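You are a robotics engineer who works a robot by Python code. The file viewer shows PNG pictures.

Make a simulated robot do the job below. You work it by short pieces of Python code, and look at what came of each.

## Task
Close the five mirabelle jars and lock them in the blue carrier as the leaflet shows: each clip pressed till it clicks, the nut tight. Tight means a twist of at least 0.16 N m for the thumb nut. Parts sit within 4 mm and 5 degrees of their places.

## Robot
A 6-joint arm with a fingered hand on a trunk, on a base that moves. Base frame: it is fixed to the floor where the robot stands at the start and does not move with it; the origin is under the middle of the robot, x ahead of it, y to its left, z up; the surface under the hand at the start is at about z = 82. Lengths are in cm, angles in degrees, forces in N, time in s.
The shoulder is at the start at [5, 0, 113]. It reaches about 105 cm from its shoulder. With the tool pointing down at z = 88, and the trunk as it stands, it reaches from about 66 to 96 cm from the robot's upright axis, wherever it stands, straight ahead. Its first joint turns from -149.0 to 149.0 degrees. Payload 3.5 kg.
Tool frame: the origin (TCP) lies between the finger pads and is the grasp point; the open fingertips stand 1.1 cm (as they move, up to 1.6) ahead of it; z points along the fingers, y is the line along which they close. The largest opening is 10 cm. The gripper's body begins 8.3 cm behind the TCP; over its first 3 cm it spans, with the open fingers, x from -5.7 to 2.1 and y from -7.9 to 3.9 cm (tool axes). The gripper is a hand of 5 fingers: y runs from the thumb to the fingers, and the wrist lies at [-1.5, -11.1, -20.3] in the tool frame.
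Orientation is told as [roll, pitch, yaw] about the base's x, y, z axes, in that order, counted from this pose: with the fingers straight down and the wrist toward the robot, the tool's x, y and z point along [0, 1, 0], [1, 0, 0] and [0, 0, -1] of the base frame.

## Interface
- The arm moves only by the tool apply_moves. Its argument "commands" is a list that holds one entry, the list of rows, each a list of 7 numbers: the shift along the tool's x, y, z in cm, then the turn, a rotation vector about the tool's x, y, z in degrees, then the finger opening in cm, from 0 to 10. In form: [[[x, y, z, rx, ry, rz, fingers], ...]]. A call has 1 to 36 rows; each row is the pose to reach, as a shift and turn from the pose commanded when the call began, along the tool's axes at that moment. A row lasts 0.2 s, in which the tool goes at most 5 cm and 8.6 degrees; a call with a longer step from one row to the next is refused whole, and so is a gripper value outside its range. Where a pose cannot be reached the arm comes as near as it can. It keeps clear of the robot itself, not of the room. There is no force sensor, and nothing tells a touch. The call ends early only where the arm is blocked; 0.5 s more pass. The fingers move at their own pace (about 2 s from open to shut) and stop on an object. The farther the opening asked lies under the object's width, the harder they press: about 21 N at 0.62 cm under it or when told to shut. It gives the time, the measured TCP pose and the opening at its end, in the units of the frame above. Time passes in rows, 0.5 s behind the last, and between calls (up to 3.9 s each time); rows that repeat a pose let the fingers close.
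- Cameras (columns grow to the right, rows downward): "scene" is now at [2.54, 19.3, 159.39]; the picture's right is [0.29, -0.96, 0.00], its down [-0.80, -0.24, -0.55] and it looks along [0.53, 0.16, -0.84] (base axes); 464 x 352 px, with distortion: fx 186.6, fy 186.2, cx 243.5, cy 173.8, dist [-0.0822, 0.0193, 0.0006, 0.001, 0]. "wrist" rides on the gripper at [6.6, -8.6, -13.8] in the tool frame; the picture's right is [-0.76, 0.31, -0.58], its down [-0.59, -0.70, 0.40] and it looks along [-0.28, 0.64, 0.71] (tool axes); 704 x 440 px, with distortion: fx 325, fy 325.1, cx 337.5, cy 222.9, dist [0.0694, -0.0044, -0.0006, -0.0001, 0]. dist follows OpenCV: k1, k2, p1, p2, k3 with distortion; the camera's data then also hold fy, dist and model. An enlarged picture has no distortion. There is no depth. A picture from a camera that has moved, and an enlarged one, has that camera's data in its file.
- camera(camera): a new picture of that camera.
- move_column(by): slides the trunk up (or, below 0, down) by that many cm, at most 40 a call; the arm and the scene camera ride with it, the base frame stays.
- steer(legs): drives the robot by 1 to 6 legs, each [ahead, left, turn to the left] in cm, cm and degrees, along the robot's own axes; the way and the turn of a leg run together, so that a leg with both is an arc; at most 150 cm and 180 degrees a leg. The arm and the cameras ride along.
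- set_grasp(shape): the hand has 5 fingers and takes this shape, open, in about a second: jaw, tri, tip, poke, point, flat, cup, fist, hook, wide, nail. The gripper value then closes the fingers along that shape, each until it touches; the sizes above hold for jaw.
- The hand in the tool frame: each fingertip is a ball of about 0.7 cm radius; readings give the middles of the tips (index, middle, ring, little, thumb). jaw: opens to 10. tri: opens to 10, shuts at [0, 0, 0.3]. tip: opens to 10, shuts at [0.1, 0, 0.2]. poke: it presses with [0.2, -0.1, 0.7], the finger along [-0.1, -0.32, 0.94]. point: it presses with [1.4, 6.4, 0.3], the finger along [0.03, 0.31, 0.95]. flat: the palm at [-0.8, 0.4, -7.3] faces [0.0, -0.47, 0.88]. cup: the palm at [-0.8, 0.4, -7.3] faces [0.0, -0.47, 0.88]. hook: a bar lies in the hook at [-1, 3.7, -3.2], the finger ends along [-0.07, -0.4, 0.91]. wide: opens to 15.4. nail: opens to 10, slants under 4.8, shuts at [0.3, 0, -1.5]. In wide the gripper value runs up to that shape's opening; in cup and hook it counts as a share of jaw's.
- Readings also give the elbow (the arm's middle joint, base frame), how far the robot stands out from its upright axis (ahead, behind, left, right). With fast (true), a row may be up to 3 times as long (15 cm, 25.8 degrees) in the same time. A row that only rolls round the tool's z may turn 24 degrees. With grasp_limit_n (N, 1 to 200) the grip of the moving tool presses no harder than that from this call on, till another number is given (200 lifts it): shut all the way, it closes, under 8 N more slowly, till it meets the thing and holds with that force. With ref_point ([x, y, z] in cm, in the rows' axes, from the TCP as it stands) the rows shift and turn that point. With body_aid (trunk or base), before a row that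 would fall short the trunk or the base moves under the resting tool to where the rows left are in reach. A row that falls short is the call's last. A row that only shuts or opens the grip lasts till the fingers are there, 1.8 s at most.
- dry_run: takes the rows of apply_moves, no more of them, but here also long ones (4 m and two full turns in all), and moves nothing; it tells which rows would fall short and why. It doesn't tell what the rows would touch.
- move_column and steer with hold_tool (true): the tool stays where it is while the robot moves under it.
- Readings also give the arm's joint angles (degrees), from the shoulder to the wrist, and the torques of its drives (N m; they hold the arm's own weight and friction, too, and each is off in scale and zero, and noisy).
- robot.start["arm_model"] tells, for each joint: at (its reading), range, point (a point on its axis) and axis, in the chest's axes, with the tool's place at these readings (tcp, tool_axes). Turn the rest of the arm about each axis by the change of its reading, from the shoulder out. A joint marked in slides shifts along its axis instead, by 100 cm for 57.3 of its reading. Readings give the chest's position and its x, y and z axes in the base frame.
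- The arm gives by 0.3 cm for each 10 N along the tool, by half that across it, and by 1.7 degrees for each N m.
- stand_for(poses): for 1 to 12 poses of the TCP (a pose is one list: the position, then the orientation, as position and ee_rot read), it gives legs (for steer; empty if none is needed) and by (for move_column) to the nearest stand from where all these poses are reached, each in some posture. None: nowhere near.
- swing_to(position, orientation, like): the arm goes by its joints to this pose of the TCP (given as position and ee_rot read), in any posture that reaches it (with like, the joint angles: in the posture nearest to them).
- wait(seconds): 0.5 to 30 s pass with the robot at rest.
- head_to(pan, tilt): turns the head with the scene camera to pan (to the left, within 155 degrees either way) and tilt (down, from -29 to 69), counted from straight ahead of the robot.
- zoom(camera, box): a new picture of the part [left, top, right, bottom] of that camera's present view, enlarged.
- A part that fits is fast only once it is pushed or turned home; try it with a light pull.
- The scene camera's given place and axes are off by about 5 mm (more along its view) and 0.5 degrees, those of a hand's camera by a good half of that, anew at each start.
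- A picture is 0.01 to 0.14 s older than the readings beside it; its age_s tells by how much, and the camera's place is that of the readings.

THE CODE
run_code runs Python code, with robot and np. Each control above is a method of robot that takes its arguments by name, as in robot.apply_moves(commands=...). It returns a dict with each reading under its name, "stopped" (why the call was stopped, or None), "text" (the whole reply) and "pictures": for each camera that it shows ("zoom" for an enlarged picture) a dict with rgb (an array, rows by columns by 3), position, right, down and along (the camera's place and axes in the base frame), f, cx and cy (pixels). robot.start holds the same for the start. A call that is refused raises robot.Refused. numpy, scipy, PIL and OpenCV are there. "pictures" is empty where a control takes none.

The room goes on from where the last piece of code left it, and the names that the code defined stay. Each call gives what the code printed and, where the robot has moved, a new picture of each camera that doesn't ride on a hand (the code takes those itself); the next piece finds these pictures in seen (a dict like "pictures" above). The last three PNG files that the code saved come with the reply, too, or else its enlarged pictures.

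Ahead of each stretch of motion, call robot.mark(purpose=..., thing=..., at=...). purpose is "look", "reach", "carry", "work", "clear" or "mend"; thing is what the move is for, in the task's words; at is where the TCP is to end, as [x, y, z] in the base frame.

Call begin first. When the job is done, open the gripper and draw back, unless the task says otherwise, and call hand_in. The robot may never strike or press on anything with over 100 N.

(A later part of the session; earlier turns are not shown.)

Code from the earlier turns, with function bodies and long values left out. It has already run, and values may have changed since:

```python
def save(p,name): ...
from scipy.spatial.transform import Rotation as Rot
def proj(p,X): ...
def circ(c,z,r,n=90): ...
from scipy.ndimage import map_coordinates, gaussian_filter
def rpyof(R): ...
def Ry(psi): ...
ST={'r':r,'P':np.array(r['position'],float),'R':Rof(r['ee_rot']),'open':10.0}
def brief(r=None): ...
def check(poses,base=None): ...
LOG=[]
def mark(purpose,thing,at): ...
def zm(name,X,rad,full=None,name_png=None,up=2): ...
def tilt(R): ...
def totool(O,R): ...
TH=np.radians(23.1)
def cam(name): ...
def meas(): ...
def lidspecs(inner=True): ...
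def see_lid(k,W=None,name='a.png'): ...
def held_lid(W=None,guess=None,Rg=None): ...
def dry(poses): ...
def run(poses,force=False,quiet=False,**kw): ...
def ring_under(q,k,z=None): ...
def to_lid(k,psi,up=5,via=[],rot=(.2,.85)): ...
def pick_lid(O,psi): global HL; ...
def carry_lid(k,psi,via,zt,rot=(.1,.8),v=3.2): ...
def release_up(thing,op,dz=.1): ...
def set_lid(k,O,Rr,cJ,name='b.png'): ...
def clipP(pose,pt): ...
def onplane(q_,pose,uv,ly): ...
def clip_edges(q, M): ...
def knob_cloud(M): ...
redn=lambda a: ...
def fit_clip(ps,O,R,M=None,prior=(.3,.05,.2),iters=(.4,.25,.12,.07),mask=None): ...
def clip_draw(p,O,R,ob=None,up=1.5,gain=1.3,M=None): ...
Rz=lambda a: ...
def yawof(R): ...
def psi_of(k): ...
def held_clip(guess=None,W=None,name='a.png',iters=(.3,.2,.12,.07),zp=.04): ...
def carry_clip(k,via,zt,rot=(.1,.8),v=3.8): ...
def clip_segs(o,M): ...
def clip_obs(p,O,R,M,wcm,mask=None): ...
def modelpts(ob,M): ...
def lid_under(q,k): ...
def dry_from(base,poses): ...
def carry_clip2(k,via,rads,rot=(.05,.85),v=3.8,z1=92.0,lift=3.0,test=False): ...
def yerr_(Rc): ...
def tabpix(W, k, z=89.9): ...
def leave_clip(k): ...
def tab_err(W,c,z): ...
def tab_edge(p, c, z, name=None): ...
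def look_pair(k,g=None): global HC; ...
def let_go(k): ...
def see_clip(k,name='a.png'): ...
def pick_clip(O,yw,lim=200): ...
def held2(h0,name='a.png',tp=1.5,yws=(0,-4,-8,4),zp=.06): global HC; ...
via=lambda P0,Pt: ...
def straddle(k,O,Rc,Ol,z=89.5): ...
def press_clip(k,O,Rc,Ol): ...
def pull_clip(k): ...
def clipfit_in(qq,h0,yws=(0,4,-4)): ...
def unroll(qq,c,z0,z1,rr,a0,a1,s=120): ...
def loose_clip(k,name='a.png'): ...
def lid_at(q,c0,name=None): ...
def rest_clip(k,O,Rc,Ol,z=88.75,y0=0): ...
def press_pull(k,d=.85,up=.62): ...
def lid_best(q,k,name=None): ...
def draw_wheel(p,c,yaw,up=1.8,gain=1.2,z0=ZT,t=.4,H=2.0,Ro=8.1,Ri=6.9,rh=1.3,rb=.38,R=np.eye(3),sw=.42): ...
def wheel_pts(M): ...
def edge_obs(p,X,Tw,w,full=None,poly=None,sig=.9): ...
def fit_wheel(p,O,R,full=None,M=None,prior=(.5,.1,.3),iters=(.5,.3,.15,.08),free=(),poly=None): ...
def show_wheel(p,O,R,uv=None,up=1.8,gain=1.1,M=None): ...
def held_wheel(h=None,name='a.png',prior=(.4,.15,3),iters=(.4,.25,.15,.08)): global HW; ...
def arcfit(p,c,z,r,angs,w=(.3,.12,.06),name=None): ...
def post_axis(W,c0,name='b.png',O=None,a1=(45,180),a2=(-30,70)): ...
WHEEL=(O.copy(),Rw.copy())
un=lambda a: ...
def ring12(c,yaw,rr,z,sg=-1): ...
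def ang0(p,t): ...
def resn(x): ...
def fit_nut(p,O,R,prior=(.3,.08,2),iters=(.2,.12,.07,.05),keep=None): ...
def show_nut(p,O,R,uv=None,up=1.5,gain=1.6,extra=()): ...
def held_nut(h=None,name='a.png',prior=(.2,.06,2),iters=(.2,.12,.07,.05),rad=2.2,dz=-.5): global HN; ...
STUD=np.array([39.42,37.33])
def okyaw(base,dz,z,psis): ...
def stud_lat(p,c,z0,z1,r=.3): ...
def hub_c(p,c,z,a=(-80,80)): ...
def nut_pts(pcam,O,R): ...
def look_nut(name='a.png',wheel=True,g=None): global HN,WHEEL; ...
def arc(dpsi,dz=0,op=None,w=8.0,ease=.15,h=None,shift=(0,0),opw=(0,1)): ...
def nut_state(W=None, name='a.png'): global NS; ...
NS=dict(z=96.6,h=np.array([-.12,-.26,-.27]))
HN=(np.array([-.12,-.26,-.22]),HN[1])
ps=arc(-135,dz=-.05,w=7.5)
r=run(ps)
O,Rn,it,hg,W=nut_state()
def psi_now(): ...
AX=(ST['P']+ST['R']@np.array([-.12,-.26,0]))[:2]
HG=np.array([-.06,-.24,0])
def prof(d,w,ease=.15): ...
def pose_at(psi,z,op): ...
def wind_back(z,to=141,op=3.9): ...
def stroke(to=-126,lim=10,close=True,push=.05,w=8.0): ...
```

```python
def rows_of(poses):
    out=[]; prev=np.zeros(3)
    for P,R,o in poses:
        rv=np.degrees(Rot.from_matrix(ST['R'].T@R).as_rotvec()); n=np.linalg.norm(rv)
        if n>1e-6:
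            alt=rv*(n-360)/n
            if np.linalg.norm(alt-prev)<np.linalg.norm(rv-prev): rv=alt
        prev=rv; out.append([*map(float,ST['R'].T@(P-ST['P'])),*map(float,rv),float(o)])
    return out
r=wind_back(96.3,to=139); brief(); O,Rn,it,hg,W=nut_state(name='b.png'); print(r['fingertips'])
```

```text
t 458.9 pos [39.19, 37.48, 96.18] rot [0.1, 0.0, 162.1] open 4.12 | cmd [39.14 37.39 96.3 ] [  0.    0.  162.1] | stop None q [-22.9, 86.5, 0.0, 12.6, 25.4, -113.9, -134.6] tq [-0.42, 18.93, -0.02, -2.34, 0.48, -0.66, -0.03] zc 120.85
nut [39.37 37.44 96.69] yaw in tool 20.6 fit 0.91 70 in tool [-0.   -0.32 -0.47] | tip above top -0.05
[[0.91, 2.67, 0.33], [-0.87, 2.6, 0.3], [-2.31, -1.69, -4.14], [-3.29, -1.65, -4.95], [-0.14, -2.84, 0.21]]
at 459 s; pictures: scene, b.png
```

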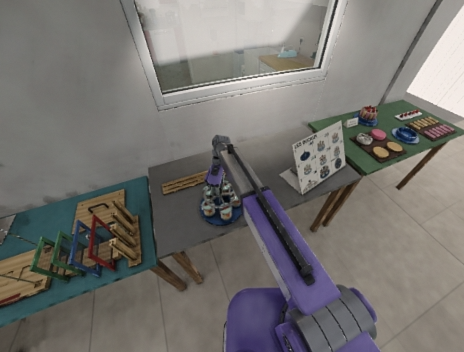

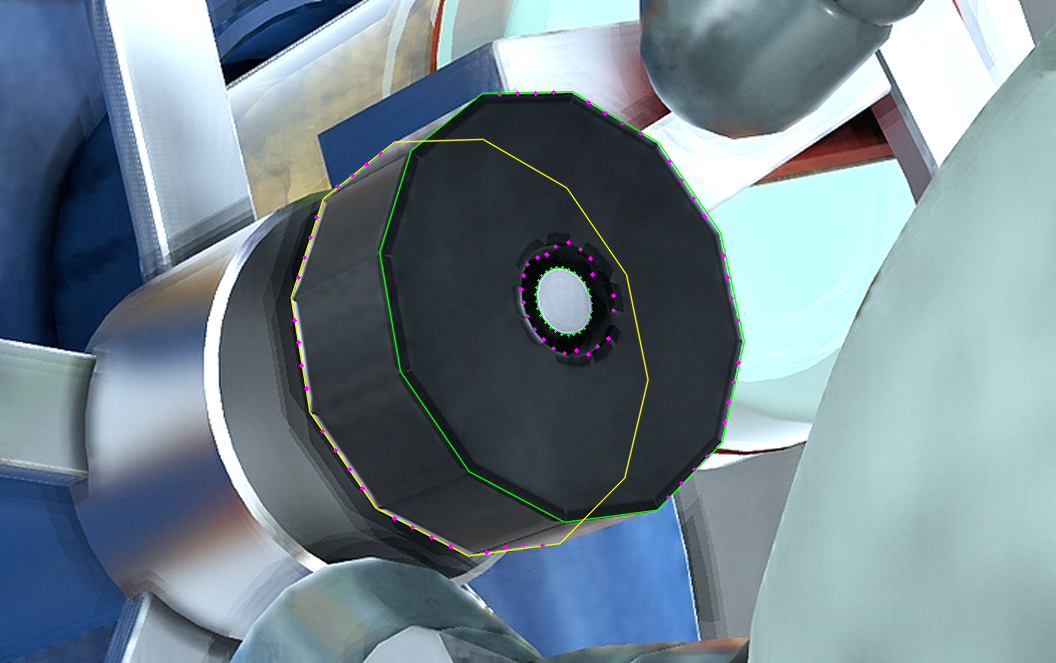

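```python
def stroke(to=-126,lim=10,z=None,push=.0,w=8.0,close=True):
    p0=psi_now(); z0=ST['P'][2] if z is None else z; mark('work','thumb nut',np.r_[AX,z0-.07])
    if close: run(([pose_at(p0,z0,ST['open'])] if z is not None else [])+[pose_at(p0,z0,0.0)],quiet=True,grasp_limit_n=lim)
    return run([pose_at(p0+(to-p0)*g,z0-push*min(1,4*g)+g*(to-p0)/3600,0.0) for g in prof(to-p0,w,.06)],grasp_limit_n=lim)
NS['h']=np.array([-.04,-.29,-.3])
r=stroke(z=96.42,push=.06); print(r['fingertips']); O,Rn,it,hg,W=nut_state()
def wheel_now(W,name=None):
    global WHEEL
    qw=zm('wrist',[*STUD,93],8.6,W); Ow,Rw,uv,e,M=fit_wheel(qw,[*STUD,92.75],WHEEL[1],W,prior=(.4,.15,.5),iters=(.4,.25,.15,.08)); print('wheel',Ow,round(yawof(Rw),1),tilt(Rw),round(e,2),len(uv)); WHEEL=(Ow,Rw)
    if name: save(show_wheel(qw,Ow,Rw,uv,1.5),name)
wheel_now(W,'b.png')
```

```text
t 469.1 pos [39.37, 37.11, 96.19] rot [-0.1, -0.2, -102.6] open 1.9 | cmd [39.39 37.13 96.29] [   0.     0.  -102.9] | stop None q [-36.3, 86.3, 0.0, 11.4, -25.6, -113.8, 134.3] tq [1.7, 18.33, -0.28, -0.03, -0.98, -0.05, 0.09] zc 120.85
[[0.87, 1.36, 0.25], [-0.83, 1.07, 0.4], [-2.35, -1.98, -5.55], [-3.19, -1.72, -6.29], [0.15, -2.0, 0.16]]
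nut [39.51 37.54 96.57] yaw in tool 21.0 fit 0.88 51 in tool [ 0.12 -0.4  -0.36] | tip above top 0.03
wheel [39.58 37.44 92.84] 58.5 [ 0.31 -0.09] 0.79 143
at 469 s; pictures: scene, a.png, b.png
```

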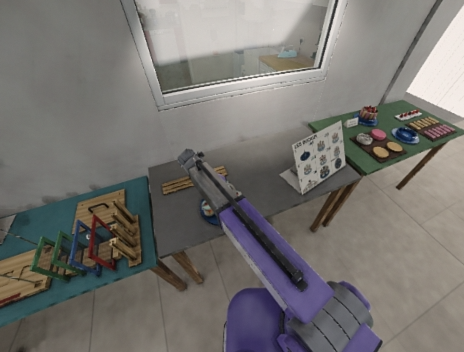

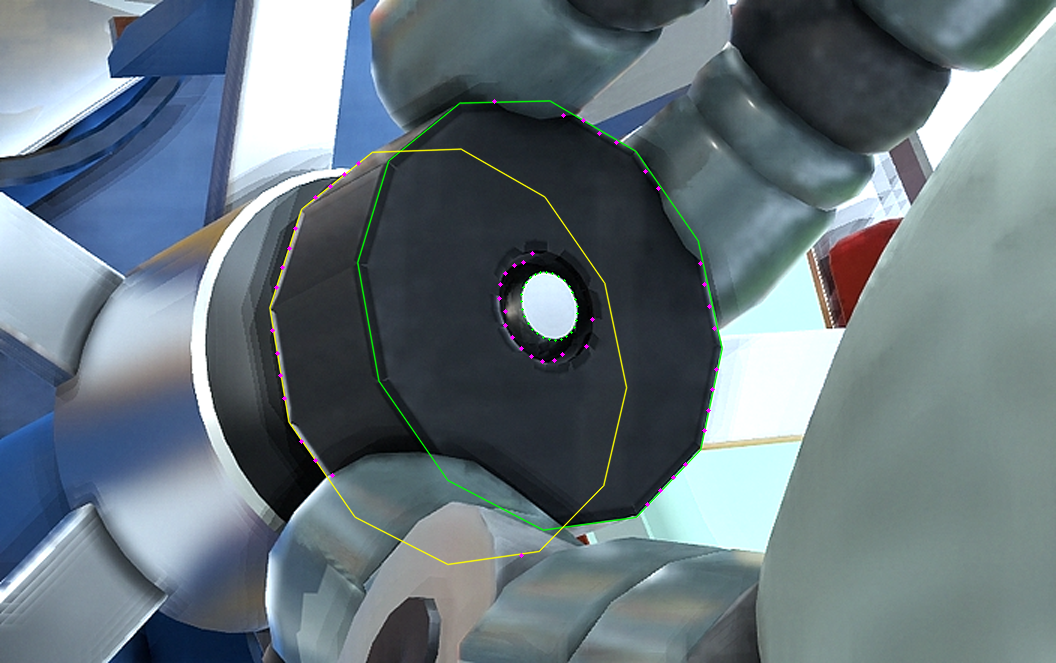

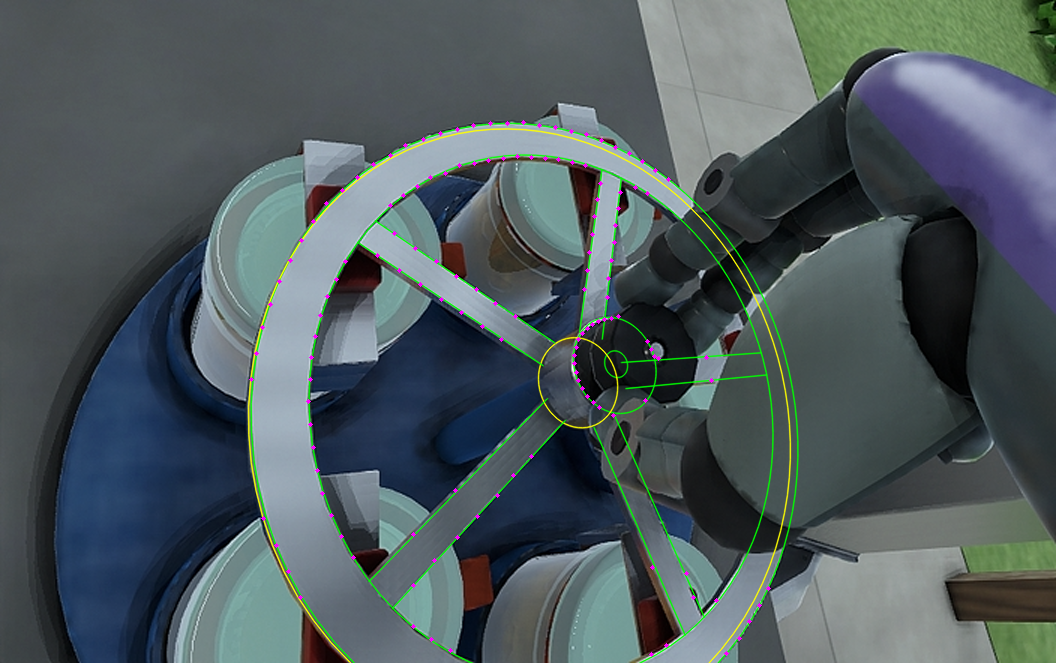

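```python
HG=np.array([0,-.3,0]); AX=AX+[.08,.03]; ZC_=96.36
def cycle(z,to=-126,lim=10):
    r=wind_back(z,to=139); NS['h']=np.array([0,-.3,-.3]); O,Rn,it0,hg0,W=nut_state(name='b.png'); y0=(yawof(Rn)-rpyof(meas()[1])[2])%30
    r=stroke(to=to,push=.05,lim=lim); O,Rn,it,hg,W=nut_state(); y1=(yawof(Rn)-rpyof(meas()[1])[2])%30
    wheel_now(W); slip=(y1-y0+15)%30-15; print('advance',round(hg-hg0,3),'slip',round(slip,1)); print()
    return hg,hg-hg0,slip
for i in range(2):
    hg,adv,slip=cycle(ZC_); ZC_-=.075
    if adv<.05 or abs(slip)>6: break
```

```text
nut [39.57 37.32 96.53] yaw in tool 26.2 fit 0.96 66 in tool [ 0.12 -0.37 -0.3 ] | tip above top 0.015
t 484.7 pos [39.39, 37.22, 96.2] rot [0.1, 0.1, -102.8] open 1.63 | cmd [39.4  37.12 96.24] [   0.     0.  -102.9] | stop None q [-36.3, 86.3, 0.0, 11.3, -25.5, -113.6, 134.4] tq [0.98, 18.25, 0.08, -0.06, -0.89, -0.02, -0.01] zc 120.85
nut [39.55 37.47 96.46] yaw in tool 24.4 fit 0.9 55 in tool [ 0.12 -0.41 -0.28] | tip above top 0.115
wheel [39.63 37.38 92.79] 58.6 [-0.11  0.16] 0.77 146
advance 0.1 slip -1.7

nut [39.59 37.39 96.52] yaw in tool 29.9 fit 0.95 69 in tool [ 0.16 -0.41 -0.3 ] | tip above top 0.105
t 500.4 pos [39.51, 37.02, 96.2] rot [0.2, 0.0, -102.9] open 1.85 | cmd [39.4  37.12 96.16] [   0.     0.  -102.9] | stop None q [-36.3, 86.3, 0.0, 11.4, -25.6, -113.6, 134.6] tq [-0.15, 17.03, -0.07, -3.12, -0.47, -0.75, -0.08] zc 120.85
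nut [39.51 37.38 96.48] yaw in tool 6.7 fit 0.86 51 in tool [ 0.  -0.4 -0.3] | tip above top 0.185
wheel [39.6  37.31 92.86] 58.5 [-0.54  0.03] 0.79 141
advance 0.08 slip 6.8
at 500 s; pictures: scene, b.png, a.png
```

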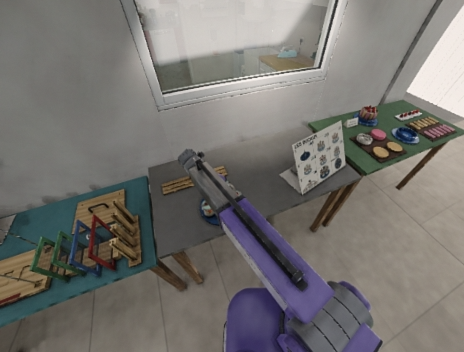

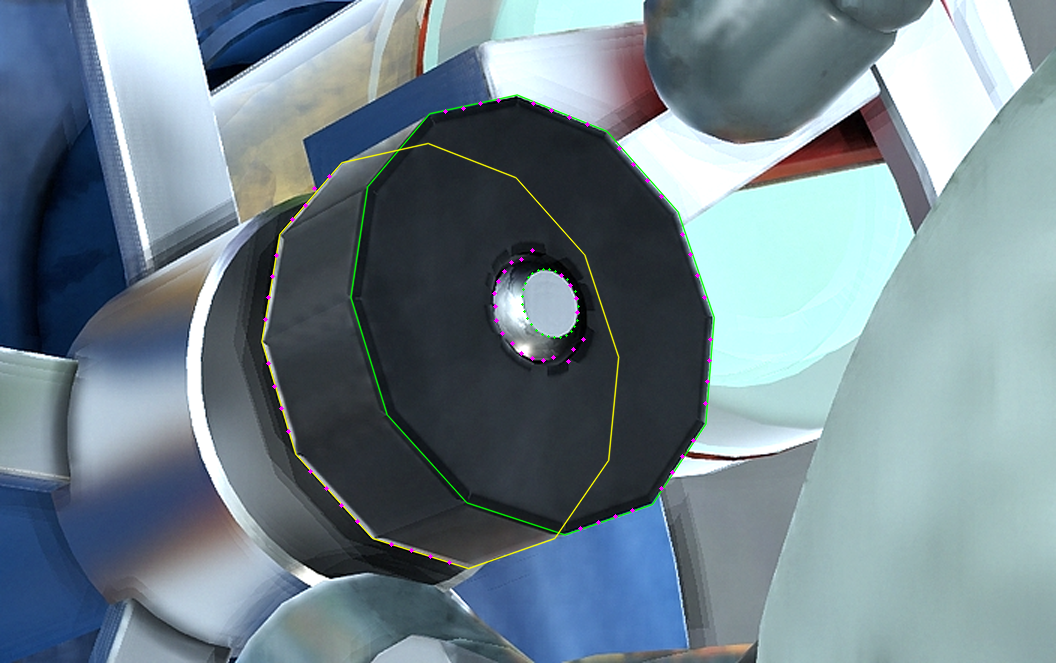

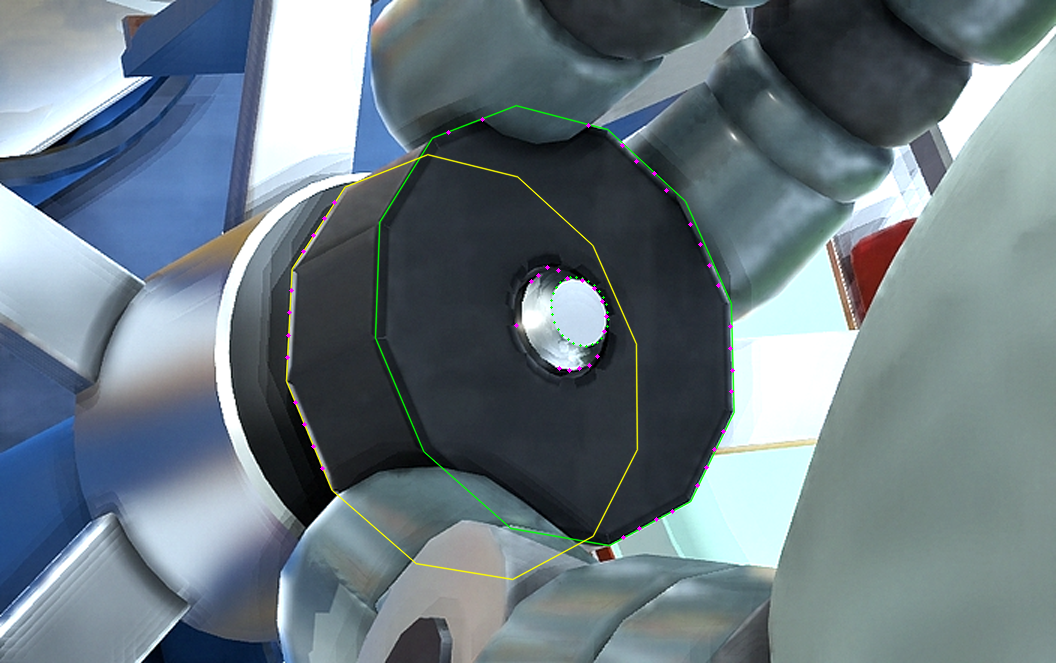

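```python
def pose_at(psi,z,op):
    Rr=Ry(psi); f=(139-psi)/265; c=np.array([.03,-.1])*(1-f)+np.array([.01,.06])*f
    return (np.r_[AX+c,z]-Rr@HG,Rr,op)
for i in range(2):
    hg,adv,slip=cycle(ZC_); ZC_-=.075
    if adv<.06 or abs(slip)>9 or abs(ST['r']['joint torques'][6]+.06)>.15: break
```

```text
nut [39.4  37.35 96.48] yaw in tool 11.7 fit 0.93 64 in tool [ 0.12 -0.3  -0.31] | tip above top 0.175
t 515.7 pos [39.41, 37.11, 95.92] rot [0.3, 0.0, -102.8] open 1.61 | cmd [39.41 37.18 96.09] [   0.     0.  -102.9] | stop None q [-36.3, 86.2, 0.0, 11.4, -25.5, -113.5, 134.8] tq [0.54, 18.11, -0.04, 2.08, -0.71, 0.31, 0.0] zc 120.85
nut [39.37 37.52 96.35] yaw in tool 17.4 fit 0.74 52 in tool [ 0.02 -0.36 -0.3 ] | tip above top 0.255
wheel [39.44 37.44 92.76] 58.8 [-0.47  0.31] 0.75 146
advance 0.08 slip 5.7

nut [39.45 37.37 96.28] yaw in tool 22.3 fit 0.76 66 in tool [ 0.03 -0.35 -0.21] | tip above top 0.245
t 531.0 pos [39.77, 37.22, 96.07] rot [0.1, 0.1, -102.7] open 1.33 | cmd [39.41 37.18 96.01] [   0.     0.  -102.9] | stop None q [-36.2, 86.3, 0.0, 11.5, -25.6, -113.4, 134.3] tq [-2.46, 15.72, -0.09, -7.78, 0.76, -1.95, -0.2] zc 120.84
nut [39.52 37.44 96.37] yaw in tool 13.3 fit 0.83 48 in tool [-0.27 -0.28 -0.29] | tip above top 0.28
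wheel [39.57 37.38 92.81] 58.2 [-0.36 -0.37] 0.8 136
advance 0.035 slip -8.9
at 531 s; pictures: scene, b.png, a.png
```

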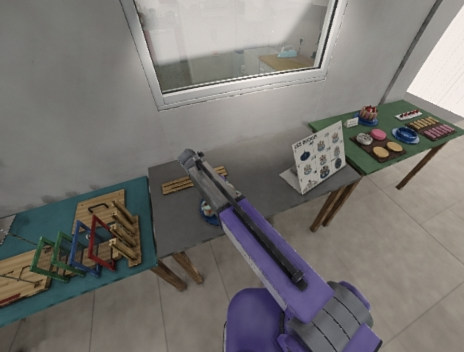

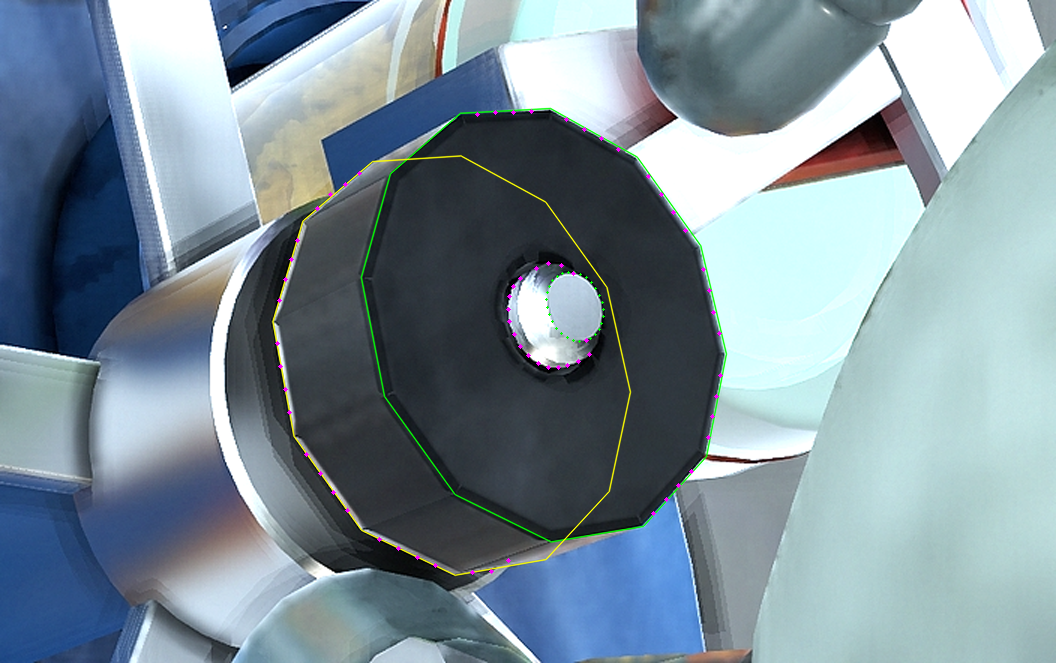

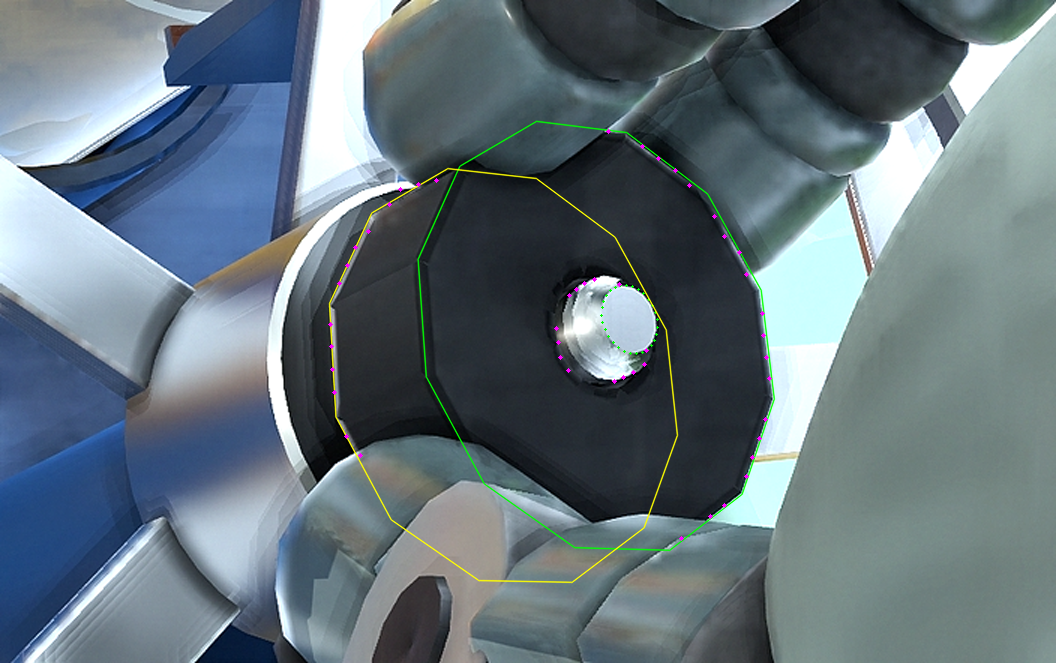

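```python
rr=robot.camera(camera='wrist'); print([k for k in rr.keys()]); print(rr['text'][:600])
AMd=robot.start['arm_model']
def jac(r):
    q=np.array(r['joint angles'],float); at=np.array(AMd['at']); pts=np.array(AMd['point'],float); axs=np.array(AMd['axis'],float); tcp=np.array(AMd['tcp'],float)
    for i in range(7):
        if not axs[i].any(): continue
        d=np.radians(q[i]-at[i])
        if AMd['slides'][i]: sh=axs[i]*d*100; pts[i+1:]+=sh; tcp=tcp+sh
        else:
            Rr=Rot.from_rotvec(axs[i]*d).as_matrix(); pts[i+1:]=(pts[i+1:]-pts[i])@Rr.T+pts[i]; axs[i+1:]=axs[i+1:]@Rr.T; tcp=Rr@(tcp-pts[i])+pts[i]
    c=tcp+[0,0,-.3]; J=np.zeros((7,6))
    for i in range(7):
        if AMd['slides'][i]: J[i,:3]=axs[i]
        else: J[i,:3]=np.cross(axs[i],(c-pts[i])/100); J[i,3:]=axs[i]
    return J,tcp+np.array(r['chest position'])
J,tc=jac(ST['r']); print(np.round(J,3),tc)
for l in LOG[-22:]:
    r_=l[2]; print(round(r_['t'],1),np.round(r_['ee_rot'][2]-23.1),r_['opening'],r_['joint torques'])
```

```text
['stopped', 'text', 'taken', 'pictures']
taken
[[ 0.29 -0.54 -0.    0.    0.   -1.  ]
 [ 0.2   0.15  0.61  0.59 -0.81 -0.  ]
 [-0.    0.    0.    0.    0.    0.  ]
 [ 0.81  0.59 -0.06  0.    0.    0.  ]
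 [-0.13  0.17 -0.08  0.81  0.59 -0.06]
 [ 0.2   0.11 -0.07  0.56 -0.71  0.43]
 [ 0.03 -0.02  0.01 -0.13 -0.58 -0.8 ]] [39.73 37.11 96.23]
441.5 135.0 1.85 [0.01, 17.63, -0.4, -1.54, 0.52, -0.63, -0.12]
443.0 135.0 1.85 [-0.11, 18.08, -0.19, -1.87, 0.55, -0.52, -0.15]
443.8 135.0 1.85 [0.06, 17.54, 0.15, -2.17, 0.55, -0.46, -0.2]
444.6 135.0 1.85 [-0.96, 16.66, 0.07, -2.98, 0.5, -0.56, -0.09]
445.1 135.0 1.89 [-0.49, 13.31, -0.28, -3.45, 0.28, -0.17, -0.19]
449.1 10.0 1.65 [-1.25, 11.84, 0.19, -1.98, 0.1, 0.38, -0.07]
453.7 -125.0 1.94 [-0.05, 16.27, -0.03, -3.28, -0.26, -0.68, -0.07]
458.9 139.0 4.12 [-0.42, 18.93, -0.02, -2.34, 0.48, -0.66, -0.03]
461.7 139.0 1.72 [1.63, 17.95, -0.67, -1.75, 0.15, -0.47, -0.07]
469.1 -126.0 1.9 [1.7, 18.33, -0.28, -0.03, -0.98, -0.05, 0.09]
475.3 139.0 4.05 [0.23, 19.04, -0.33, -2.14, 0.55, -0.46, -0.09]
477.2 139.0 1.94 [0.93, 18.68, -0.37, -1.62, 0.4, -0.65, -0.01]
484.7 -126.0 1.63 [0.98, 18.25, 0.08, -0.06, -0.89, -0.02, -0.01]
490.9 139.0 4.05 [0.23, 17.64, 0.24, -2.59, 0.36, -0.49, -0.16]
492.9 139.0 2.0 [0.31, 17.7, -0.68, -1.43, 0.42, -0.46, -0.16]
500.4 -126.0 1.85 [-0.15, 17.03, -0.07, -3.12, -0.47, -0.75, -0.08]
506.6 139.0 3.98 [-0.77, 18.79, 0.03, -2.05, 0.48, -0.69, -0.16]
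508.2 139.0 2.03 [0.36, 18.32, 0.01, -0.84, 0.41, -0.42, -0.13]
515.7 -126.0 1.61 [0.54, 18.11, -0.04, 2.08, -0.71, 0.31, 0.0]
522.0 139.0 4.02 [0.53, 17.64, 0.27, -2.03, 0.5, -0.46, -0.05]
523.6 139.0 2.08 [0.27, 19.04, -0.55, -1.2, 0.47, -0.49, -0.12]
531.0 -126.0 1.33 [-2.46, 15.72, -0.09, -7.78, 0.76, -1.95, -0.2]
at 531 s; pictures: none, as the robot has not moved
```

```python
yN0=(yawof(Rn))%30
r=wind_back(96.02,to=-37.7); brief(); NS['h']=np.array([0,-.3,-.3]); O,Rn,it,hg,W=nut_state(); wheel_now(W,'b.png'); print('nut yaw',round(yawof(Rn)%30,1),'before release',round(yN0,1),r['fingertips'])
```

```text
t 534.7 pos [39.75, 37.35, 95.98] rot [0.1, -0.2, -14.6] open 3.92 | cmd [39.77 37.34 96.02] [  0.    0.  -14.6] | stop None q [-35.4, 85.0, 0.0, 2.7, -31.3, -62.7, 59.2] tq [0.25, 14.88, 0.14, -3.31, -0.44, 0.55, -0.14] zc 120.8
nut [39.37 37.46 96.31] yaw in tool 15.4 fit 0.95 60 in tool [ 0.01 -0.39 -0.31] | tip above top 0.29
wheel [39.41 37.44 92.93] 58.6 [ 0.13 -0.61] 0.72 131
nut yaw 0.8 before release 8.4 [[0.91, 2.69, 0.44], [-0.87, 2.69, 0.4], [-2.34, -1.69, -4.16], [-3.3, -1.59, -4.87], [0.01, -2.85, 0.27]]
at 535 s; pictures: scene, a.png, b.png
```

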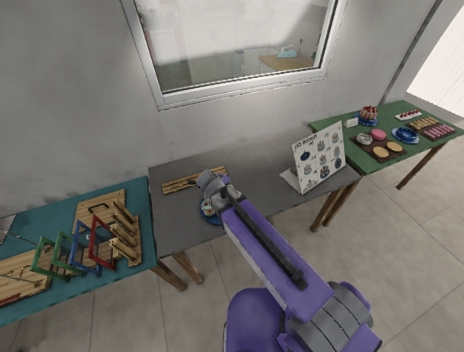

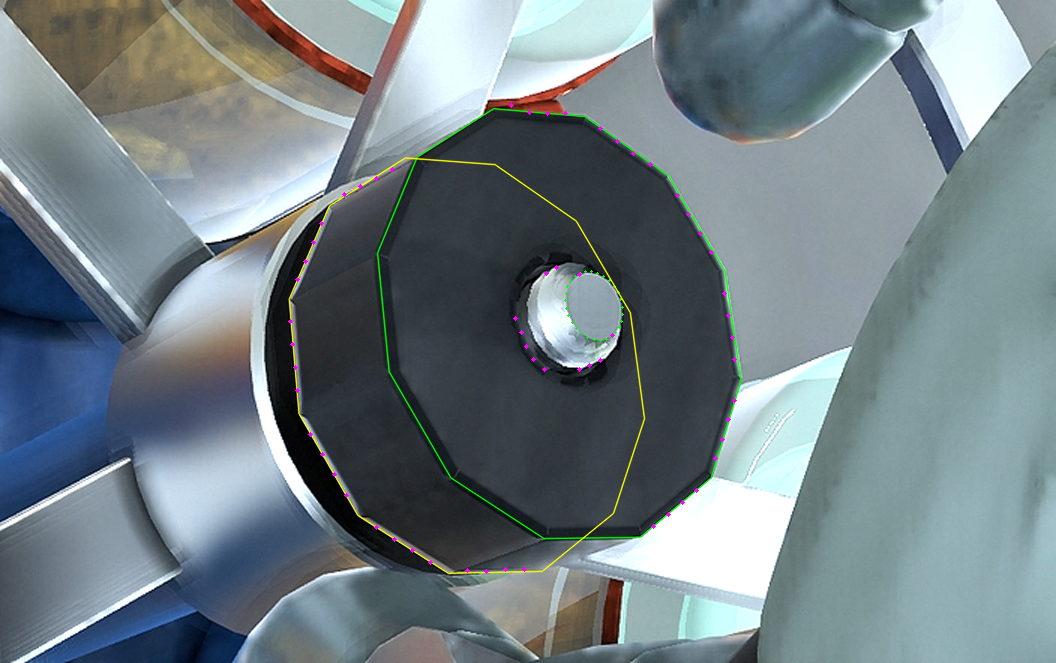

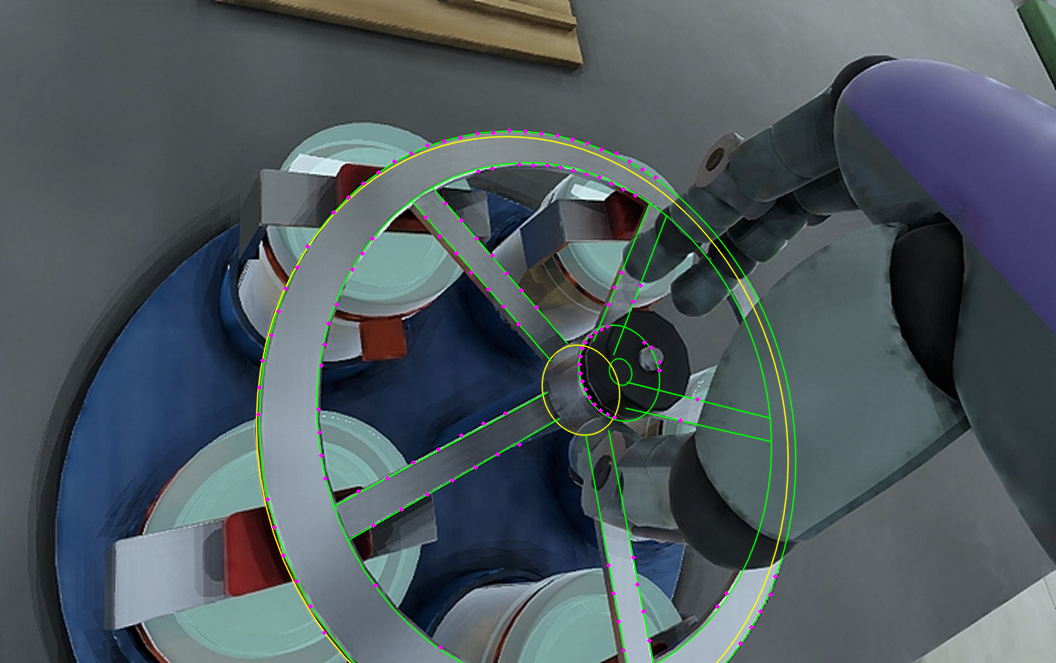

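```python
TQ0=[np.array(ST['r']['joint torques'])]
def twist(dt,r=None):
    J,_=jac(r or ST['r']); sg=np.array([.35,.45,1e3,.4,.06,.1,.05]); Wm=1/sg
    A=np.vstack([J*Wm[:,None],np.diag([1/30,1/30,1/30,1/.06,1/.06,1/3])]); b=np.r_[dt*Wm,np.zeros(6)]
    w=np.linalg.lstsq(A,b,rcond=None)[0]; sd=np.sqrt(np.diag(np.linalg.inv(A.T@A))); return np.round(w,2),round(sd[5],3)
def free_tq(psi):  # from the unloaded readings nearby
    return np.array([0,14.9,0,-3.2,-.5,.55,-.1])
def report():
    O,Rn,it,hg,W=nut_state(); print('nut yaw',round(yawof(Rn)%30,1),'tips',ST['r']['fingertips'][0],ST['r']['fingertips'][1],ST['r']['fingertips'][4]); wheel_now(W)
    print('wrench',twist(np.array(ST['r']['joint torques'])-free_tq(psi_now())))
p0=psi_now(); z0=ST['P'][2]; mark('work','thumb nut',np.r_[AX,z0])
run([pose_at(p0,z0,0.0)],grasp_limit_n=200)
r=run([pose_at(p0+d,z0,0.0) for d in (0,-1,-3,-6,-9,-12,-15)]); report()
```

```text
t 536.7 pos [39.72, 37.32, 95.99] rot [0.2, -0.2, -14.7] open 1.85 | cmd [39.77 37.34 96.02] [  0.    0.  -14.6] | stop None q [-35.4, 85.0, 0.0, 2.7, -31.3, -62.6, 59.3] tq [0.33, 15.71, -0.18, -1.1, -0.68, 0.97, -0.06] zc 120.8
t 538.6 pos [39.75, 37.36, 96.01] rot [0.1, -0.1, -29.3] open 1.19 | cmd [39.74 37.28 96.02] [  0.    0.  -29.6] | stop None q [-37.3, 85.3, 0.0, 4.0, -35.4, -72.2, 73.9] tq [1.12, 15.51, -0.25, -2.11, -1.2, 0.3, 0.15] zc 120.8
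nut [39.27 37.53 96.29] yaw in tool 0.5 fit 0.86 52 in tool [-0.05 -0.43 -0.29] | tip above top 0.29
nut yaw 1.2 tips [0.81, 1.07, 0.28] [-0.86, 1.25, 0.35] [-0.33, -1.96, 0.33]
wheel [39.32 37.51 92.87] 58.5 [ 0.21 -0.62] 0.8 123
wrench (array([ 2.17, -1.57,  1.07, -0.07,  0.  , -0.32]), np.float64(0.066))
at 539 s; pictures: scene, a.png
```

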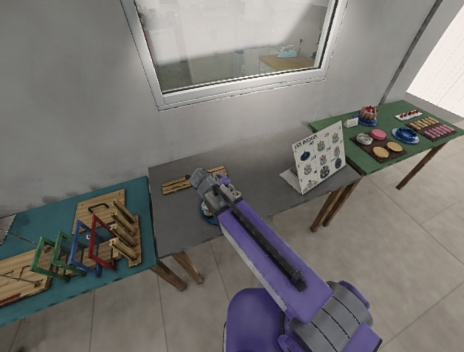

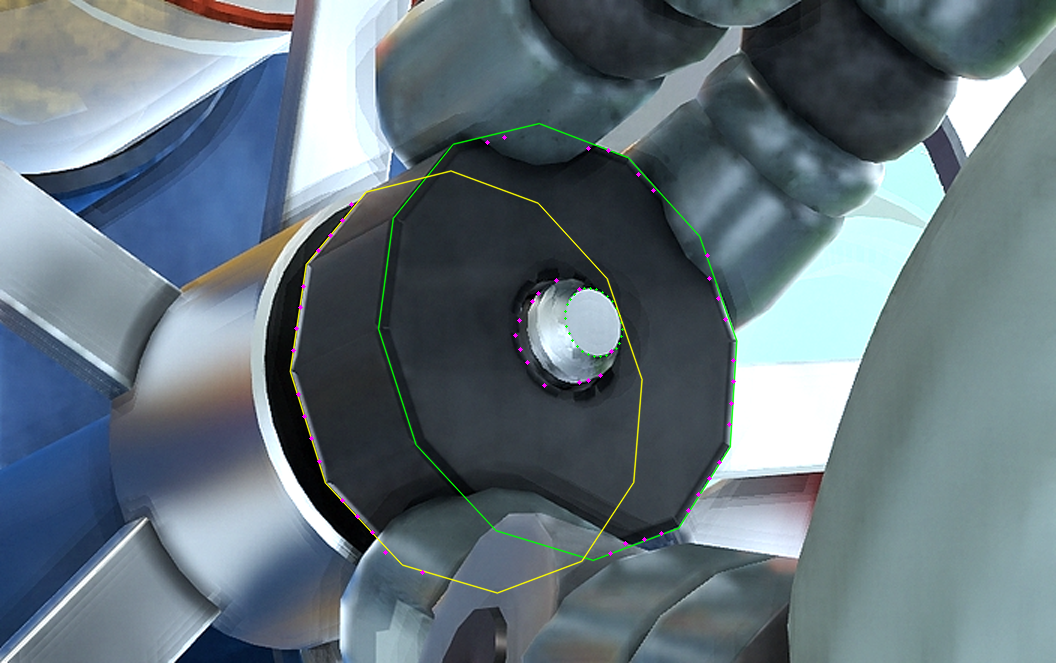

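```python
print(ST.keys() if hasattr(ST,'keys') else ST)
print(psi_now())
report()
```

```text
dict_keys(['r', 'P', 'R', 'open', 'set'])
-52.69999999999999
nut [39.27 37.53 96.28] yaw in tool 0.5 fit 0.89 51 in tool [-0.05 -0.43 -0.28] | tip above top 0.29
nut yaw 1.2 tips [0.81, 1.07, 0.28] [-0.86, 1.25, 0.35] [-0.33, -1.96, 0.33]
wheel [39.32 37.51 92.87] 58.5 [ 0.16 -0.59] 0.8 124
wrench (array([ 2.17, -1.57,  1.07, -0.07,  0.  , -0.32]), np.float64(0.066))
at 539 s; pictures: a.png
```

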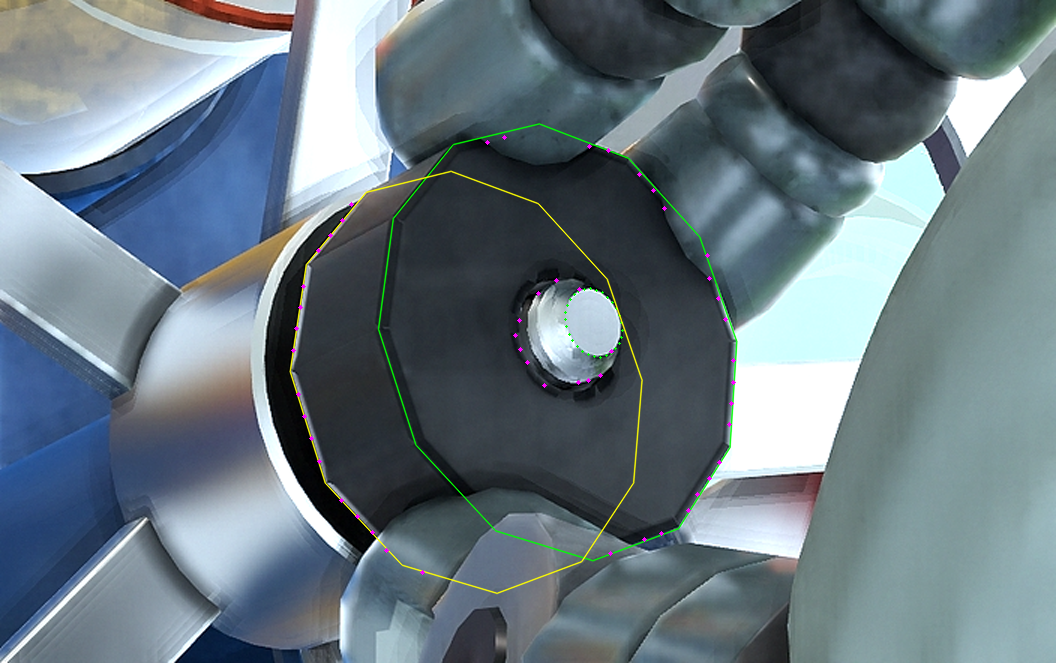

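```python
print(ST['P'],rpyof(ST['R']),ST['open'])
p0=psi_now()
poses=[pose_at(p0-d,96.02,0.0) for d in (3,6,9,12)]
print([ (np.round(p[0],2),np.round(rpyof(p[1]),1)) for p in poses])
print(check(poses))
```

```text
[39.74 37.28 96.02] [  0.    0.  -29.6] 0.0
[(array([39.73, 37.26, 96.02]), array([  0. ,   0. , -32.6])), (array([39.72, 37.25, 96.02]), array([  0. ,   0. , -35.6])), (array([39.71, 37.24, 96.02]), array([  0. ,   0. , -38.6])), (array([39.7 , 37.23, 96.02]), array([  0. ,   0. , -41.6]))]
(np.True_, array([ 55.49, -80.57, -36.97,  77.18]), array([ 57.07, -74.72, -36.07,  85.03]))
at 539 s; pictures: none, as the robot has not moved
```

```python
mark('work','thumb nut',poses[-1][0])
print(ST['r']['joint torques'])
run(poses)
print(ST['r']['joint torques'], ST['r']['ee_rot'])
report()
```

```text
[1.12, 15.51, -0.25, -2.11, -1.2, 0.3, 0.15]
t 539.8 pos [39.75, 37.21, 96.01] rot [0.0, -0.2, -41.1] open 1.1 | cmd [39.7  37.23 96.02] [  0.    0.  -41.6] | stop None q [-38.4, 85.4, 0.0, 5.1, -37.1, -79.8, 84.3] tq [0.57, 15.83, -0.21, -1.93, -1.11, -0.01, 0.11] zc 120.8
[0.57, 15.83, -0.21, -1.93, -1.11, -0.01, 0.11] [0.0, -0.2, -41.1]
nut [39.32 37.46 96.35] yaw in tool 4.7 fit 0.92 48 in tool [-0.04 -0.42 -0.29] | tip above top 0.305
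nut yaw 23.7 tips [0.81, 1.07, 0.28] [-0.86, 1.25, 0.35] [-0.33, -1.96, 0.33]
wheel [39.39 37.45 92.94] 58.3 [-0.19 -0.55] 0.75 133
wrench (array([ 1.3 , -1.13,  1.69, -0.12,  0.05, -0.36]), np.float64(0.066))
at 540 s; pictures: scene, a.png
```

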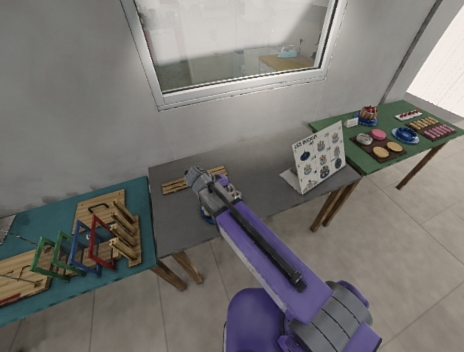

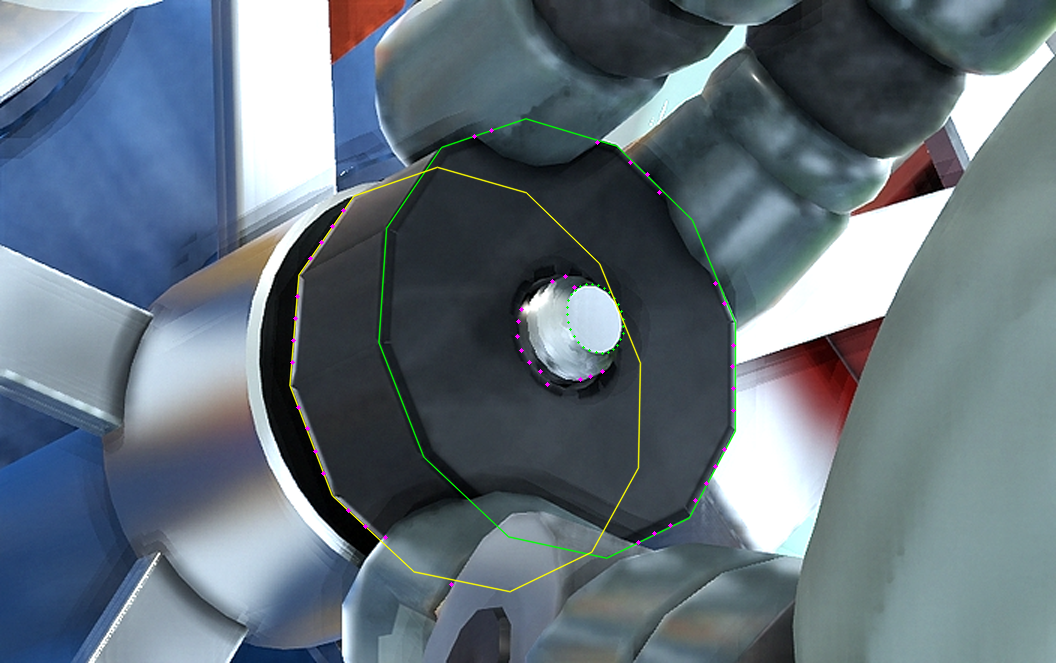

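```python
for P_,R_,r_ in LOG[-30:]:
    cy=rpyof(R_)[2]
    print(r_['time'] if 'time' in r_ else '', 'cmd yaw %.1f lag %.2f'%(cy,(r_['ee_rot'][2]-cy+180)%360-180),'z %.2f'%P_[2],'open',r_.get('opening',r_.get('gripper')), 'q',r_['joint angles'] if 'joint angles' in r_ else '', 'tq',r_['joint torques'])
print(list(ST['r'].keys()))
J,_=jac(ST['r']); print(np.round(J,2))
```

```text
cmd yaw -4.5 lag 0.08 z 99.40 open 3.83 q [-35.2, 97.7, 0.0, 2.1, -25.9, -69.9, 41.8] tq [-0.03, 14.68, -0.51, 3.84, -0.51, 0.5, -0.17]
 cmd yaw -21.9 lag 0.00 z 86.57 open 3.83 q [3.9, 85.5, 0.0, 17.7, -13.7, -50.8, 23.2] tq [-0.65, 22.49, 0.25, -2.62, -0.16, 0.7, -0.12]
 cmd yaw -29.1 lag -0.06 z 83.77 open 2.03 q [2.9, 83.5, 0.0, 18.1, -19.8, -51.3, 34.1] tq [0.46, 21.82, -0.41, -3.69, -0.35, 0.81, -0.13]
 cmd yaw 68.1 lag 0.10 z 99.60 open 1.92 q [-19.5, 89.0, 0.0, 3.4, 30.0, -65.8, -55.6] tq [0.02, 15.03, 0.16, -0.34, 0.67, 0.44, -0.09]
 cmd yaw 158.3 lag 0.10 z 98.15 open 1.85 q [-22.0, 87.9, 0.0, 12.2, 28.0, -113.5, -131.5] tq [0.01, 17.63, -0.4, -1.54, 0.52, -0.63, -0.12]
 cmd yaw 158.3 lag -0.00 z 97.45 open 1.85 q [-22.0, 87.3, 0.0, 12.3, 27.9, -113.0, -131.6] tq [-0.11, 18.08, -0.19, -1.87, 0.55, -0.52, -0.15]
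 cmd yaw 158.3 lag -0.00 z 96.95 open 1.85 q [-22.0, 87.0, 0.0, 12.3, 27.8, -112.7, -131.8] tq [0.06, 17.54, 0.15, -2.17, 0.55, -0.46, -0.2]
 cmd yaw 158.3 lag -0.00 z 96.45 open 1.85 q [-22.0, 86.6, 0.0, 12.3, 27.8, -112.3, -132.0] tq [-0.96, 16.66, 0.07, -2.98, 0.5, -0.56, -0.09]
 cmd yaw 158.3 lag 0.10 z 96.15 open 1.89 q [-22.0, 86.5, 0.0, 12.3, 27.7, -112.2, -132.0] tq [-0.49, 13.31, -0.28, -3.45, 0.28, -0.17, -0.19]
 cmd yaw 33.3 lag 0.20 z 96.15 open 1.65 q [-26.2, 85.1, 0.0, 1.5, 4.9, -48.3, -9.8] tq [-1.25, 11.84, 0.19, -1.98, 0.1, 0.38, -0.07]
 cmd yaw -101.7 lag 0.10 z 96.10 open 1.94 q [-36.2, 86.3, 0.0, 11.5, -25.5, -113.8, 132.8] tq [-0.05, 16.27, -0.03, -3.28, -0.26, -0.68, -0.07]
 cmd yaw 162.1 lag 0.00 z 96.30 open 4.12 q [-22.9, 86.5, 0.0, 12.6, 25.4, -113.9, -134.6] tq [-0.42, 18.93, -0.02, -2.34, 0.48, -0.66, -0.03]
 cmd yaw 162.1 lag 0.00 z 96.42 open 1.72 q [-22.9, 86.5, 0.0, 12.7, 25.6, -114.0, -134.5] tq [1.63, 17.95, -0.67, -1.75, 0.15, -0.47, -0.07]
 cmd yaw -102.9 lag 0.30 z 96.29 open 1.9 q [-36.3, 86.3, 0.0, 11.4, -25.6, -113.8, 134.3] tq [1.7, 18.33, -0.28, -0.03, -0.98, -0.05, 0.09]
 cmd yaw 162.1 lag 0.10 z 96.36 open 4.05 q [-22.9, 86.5, 0.0, 12.7, 25.6, -113.9, -134.7] tq [0.23, 19.04, -0.33, -2.14, 0.55, -0.46, -0.09]
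 cmd yaw 162.1 lag 0.10 z 96.36 open 1.94 q [-23.0, 86.5, 0.0, 12.7, 25.6, -113.8, -134.6] tq [0.93, 18.68, -0.37, -1.62, 0.4, -0.65, -0.01]
 cmd yaw -102.9 lag 0.10 z 96.24 open 1.63 q [-36.3, 86.3, 0.0, 11.3, -25.5, -113.6, 134.4] tq [0.98, 18.25, 0.08, -0.06, -0.89, -0.02, -0.01]
 cmd yaw 162.1 lag -0.20 z 96.28 open 4.05 q [-22.9, 86.5, 0.0, 12.7, 25.8, -113.7, -134.6] tq [0.23, 17.64, 0.24, -2.59, 0.36, -0.49, -0.16]
 cmd yaw 162.1 lag -0.30 z 96.28 open 2.0 q [-22.9, 86.4, 0.0, 12.7, 25.8, -113.7, -134.4] tq [0.31, 17.7, -0.68, -1.43, 0.42, -0.46, -0.16]
 cmd yaw -102.9 lag 0.00 z 96.16 open 1.85 q [-36.3, 86.3, 0.0, 11.4, -25.6, -113.6, 134.6] tq [-0.15, 17.03, -0.07, -3.12, -0.47, -0.75, -0.08]
 cmd yaw 162.1 lag 0.30 z 96.21 open 3.98 q [-22.9, 86.5, 0.0, 12.7, 25.5, -113.8, -134.8] tq [-0.77, 18.79, 0.03, -2.05, 0.48, -0.69, -0.16]
 cmd yaw 162.1 lag 0.00 z 96.21 open 2.03 q [-22.9, 86.5, 0.0, 12.7, 25.5, -113.7, -134.6] tq [0.36, 18.32, 0.01, -0.84, 0.41, -0.42, -0.13]
 cmd yaw -102.9 lag 0.10 z 96.09 open 1.61 q [-36.3, 86.2, 0.0, 11.4, -25.5, -113.5, 134.8] tq [0.54, 18.11, -0.04, 2.08, -0.71, 0.31, 0.0]
 cmd yaw 162.1 lag -0.10 z 96.13 open 4.02 q [-22.8, 86.4, 0.0, 12.6, 25.5, -113.7, -134.7] tq [0.53, 17.64, 0.27, -2.03, 0.5, -0.46, -0.05]
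 cmd yaw 162.1 lag -0.20 z 96.13 open 2.08 q [-22.9, 86.4, 0.0, 12.7, 25.6, -113.7, -134.5] tq [0.27, 19.04, -0.55, -1.2, 0.47, -0.49, -0.12]
 cmd yaw -102.9 lag 0.20 z 96.01 open 1.33 q [-36.2, 86.3, 0.0, 11.5, -25.6, -113.4, 134.3] tq [-2.46, 15.72, -0.09, -7.78, 0.76, -1.95, -0.2]
 cmd yaw -14.6 lag 0.00 z 96.02 open 3.92 q [-35.4, 85.0, 0.0, 2.7, -31.3, -62.7, 59.2] tq [0.25, 14.88, 0.14, -3.31, -0.44, 0.55, -0.14]
 cmd yaw -14.6 lag -0.10 z 96.02 open 1.85 q [-35.4, 85.0, 0.0, 2.7, -31.3, -62.6, 59.3] tq [0.33, 15.71, -0.18, -1.1, -0.68, 0.97, -0.06]
 cmd yaw -29.6 lag 0.30 z 96.02 open 1.19 q [-37.3, 85.3, 0.0, 4.0, -35.4, -72.2, 73.9] tq [1.12, 15.51, -0.25, -2.11, -1.2, 0.3, 0.15]
 cmd yaw -41.6 lag 0.50 z 96.02 open 1.1 q [-38.4, 85.4, 0.0, 5.1, -37.1, -79.8, 84.3] tq [0.57, 15.83, -0.21, -1.93, -1.11, -0.01, 0.11]
['stopped', 'text', 't', 'position', 'ee_rot', 'opening', 'shape', 'fingertips', 'joint angles', 'joint torques', 'elbow', "joints allow a turn about the tool's z of", 'trunk travel left (down, up)', 'robot x, y, heading', 'stands out', 'chest position', 'chest axes', 'head pan, tilt', 'pictures']
[[ 0.29 -0.54 -0.    0.    0.   -1.  ]
 [ 0.2   0.16  0.6   0.62 -0.78 -0.  ]
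 [-0.    0.    0.    0.    0.    0.  ]
 [ 0.78  0.62 -0.08  0.    0.    0.  ]
 [-0.13  0.15 -0.11  0.78  0.62 -0.08]
 [ 0.16  0.17  0.02  0.53 -0.6   0.6 ]
 [ 0.03  0.02  0.01  0.46 -0.39 -0.8 ]]
at 540 s; pictures: none, as the robot has not moved
```

```python
tq=[]
for i in range(6):
    r=robot.camera(camera='wrist')
    print({k:v for k,v in r.items() if k in('t','joint torques','ee_rot')})
    if 'joint torques' in r: tq.append(r['joint torques'])
print(r.keys())
```

```text
{}
{}
{}
{}
{}
{}
dict_keys(['stopped', 'text', 'taken', 'pictures'])
at 540 s; pictures: none, as the robot has not moved
```

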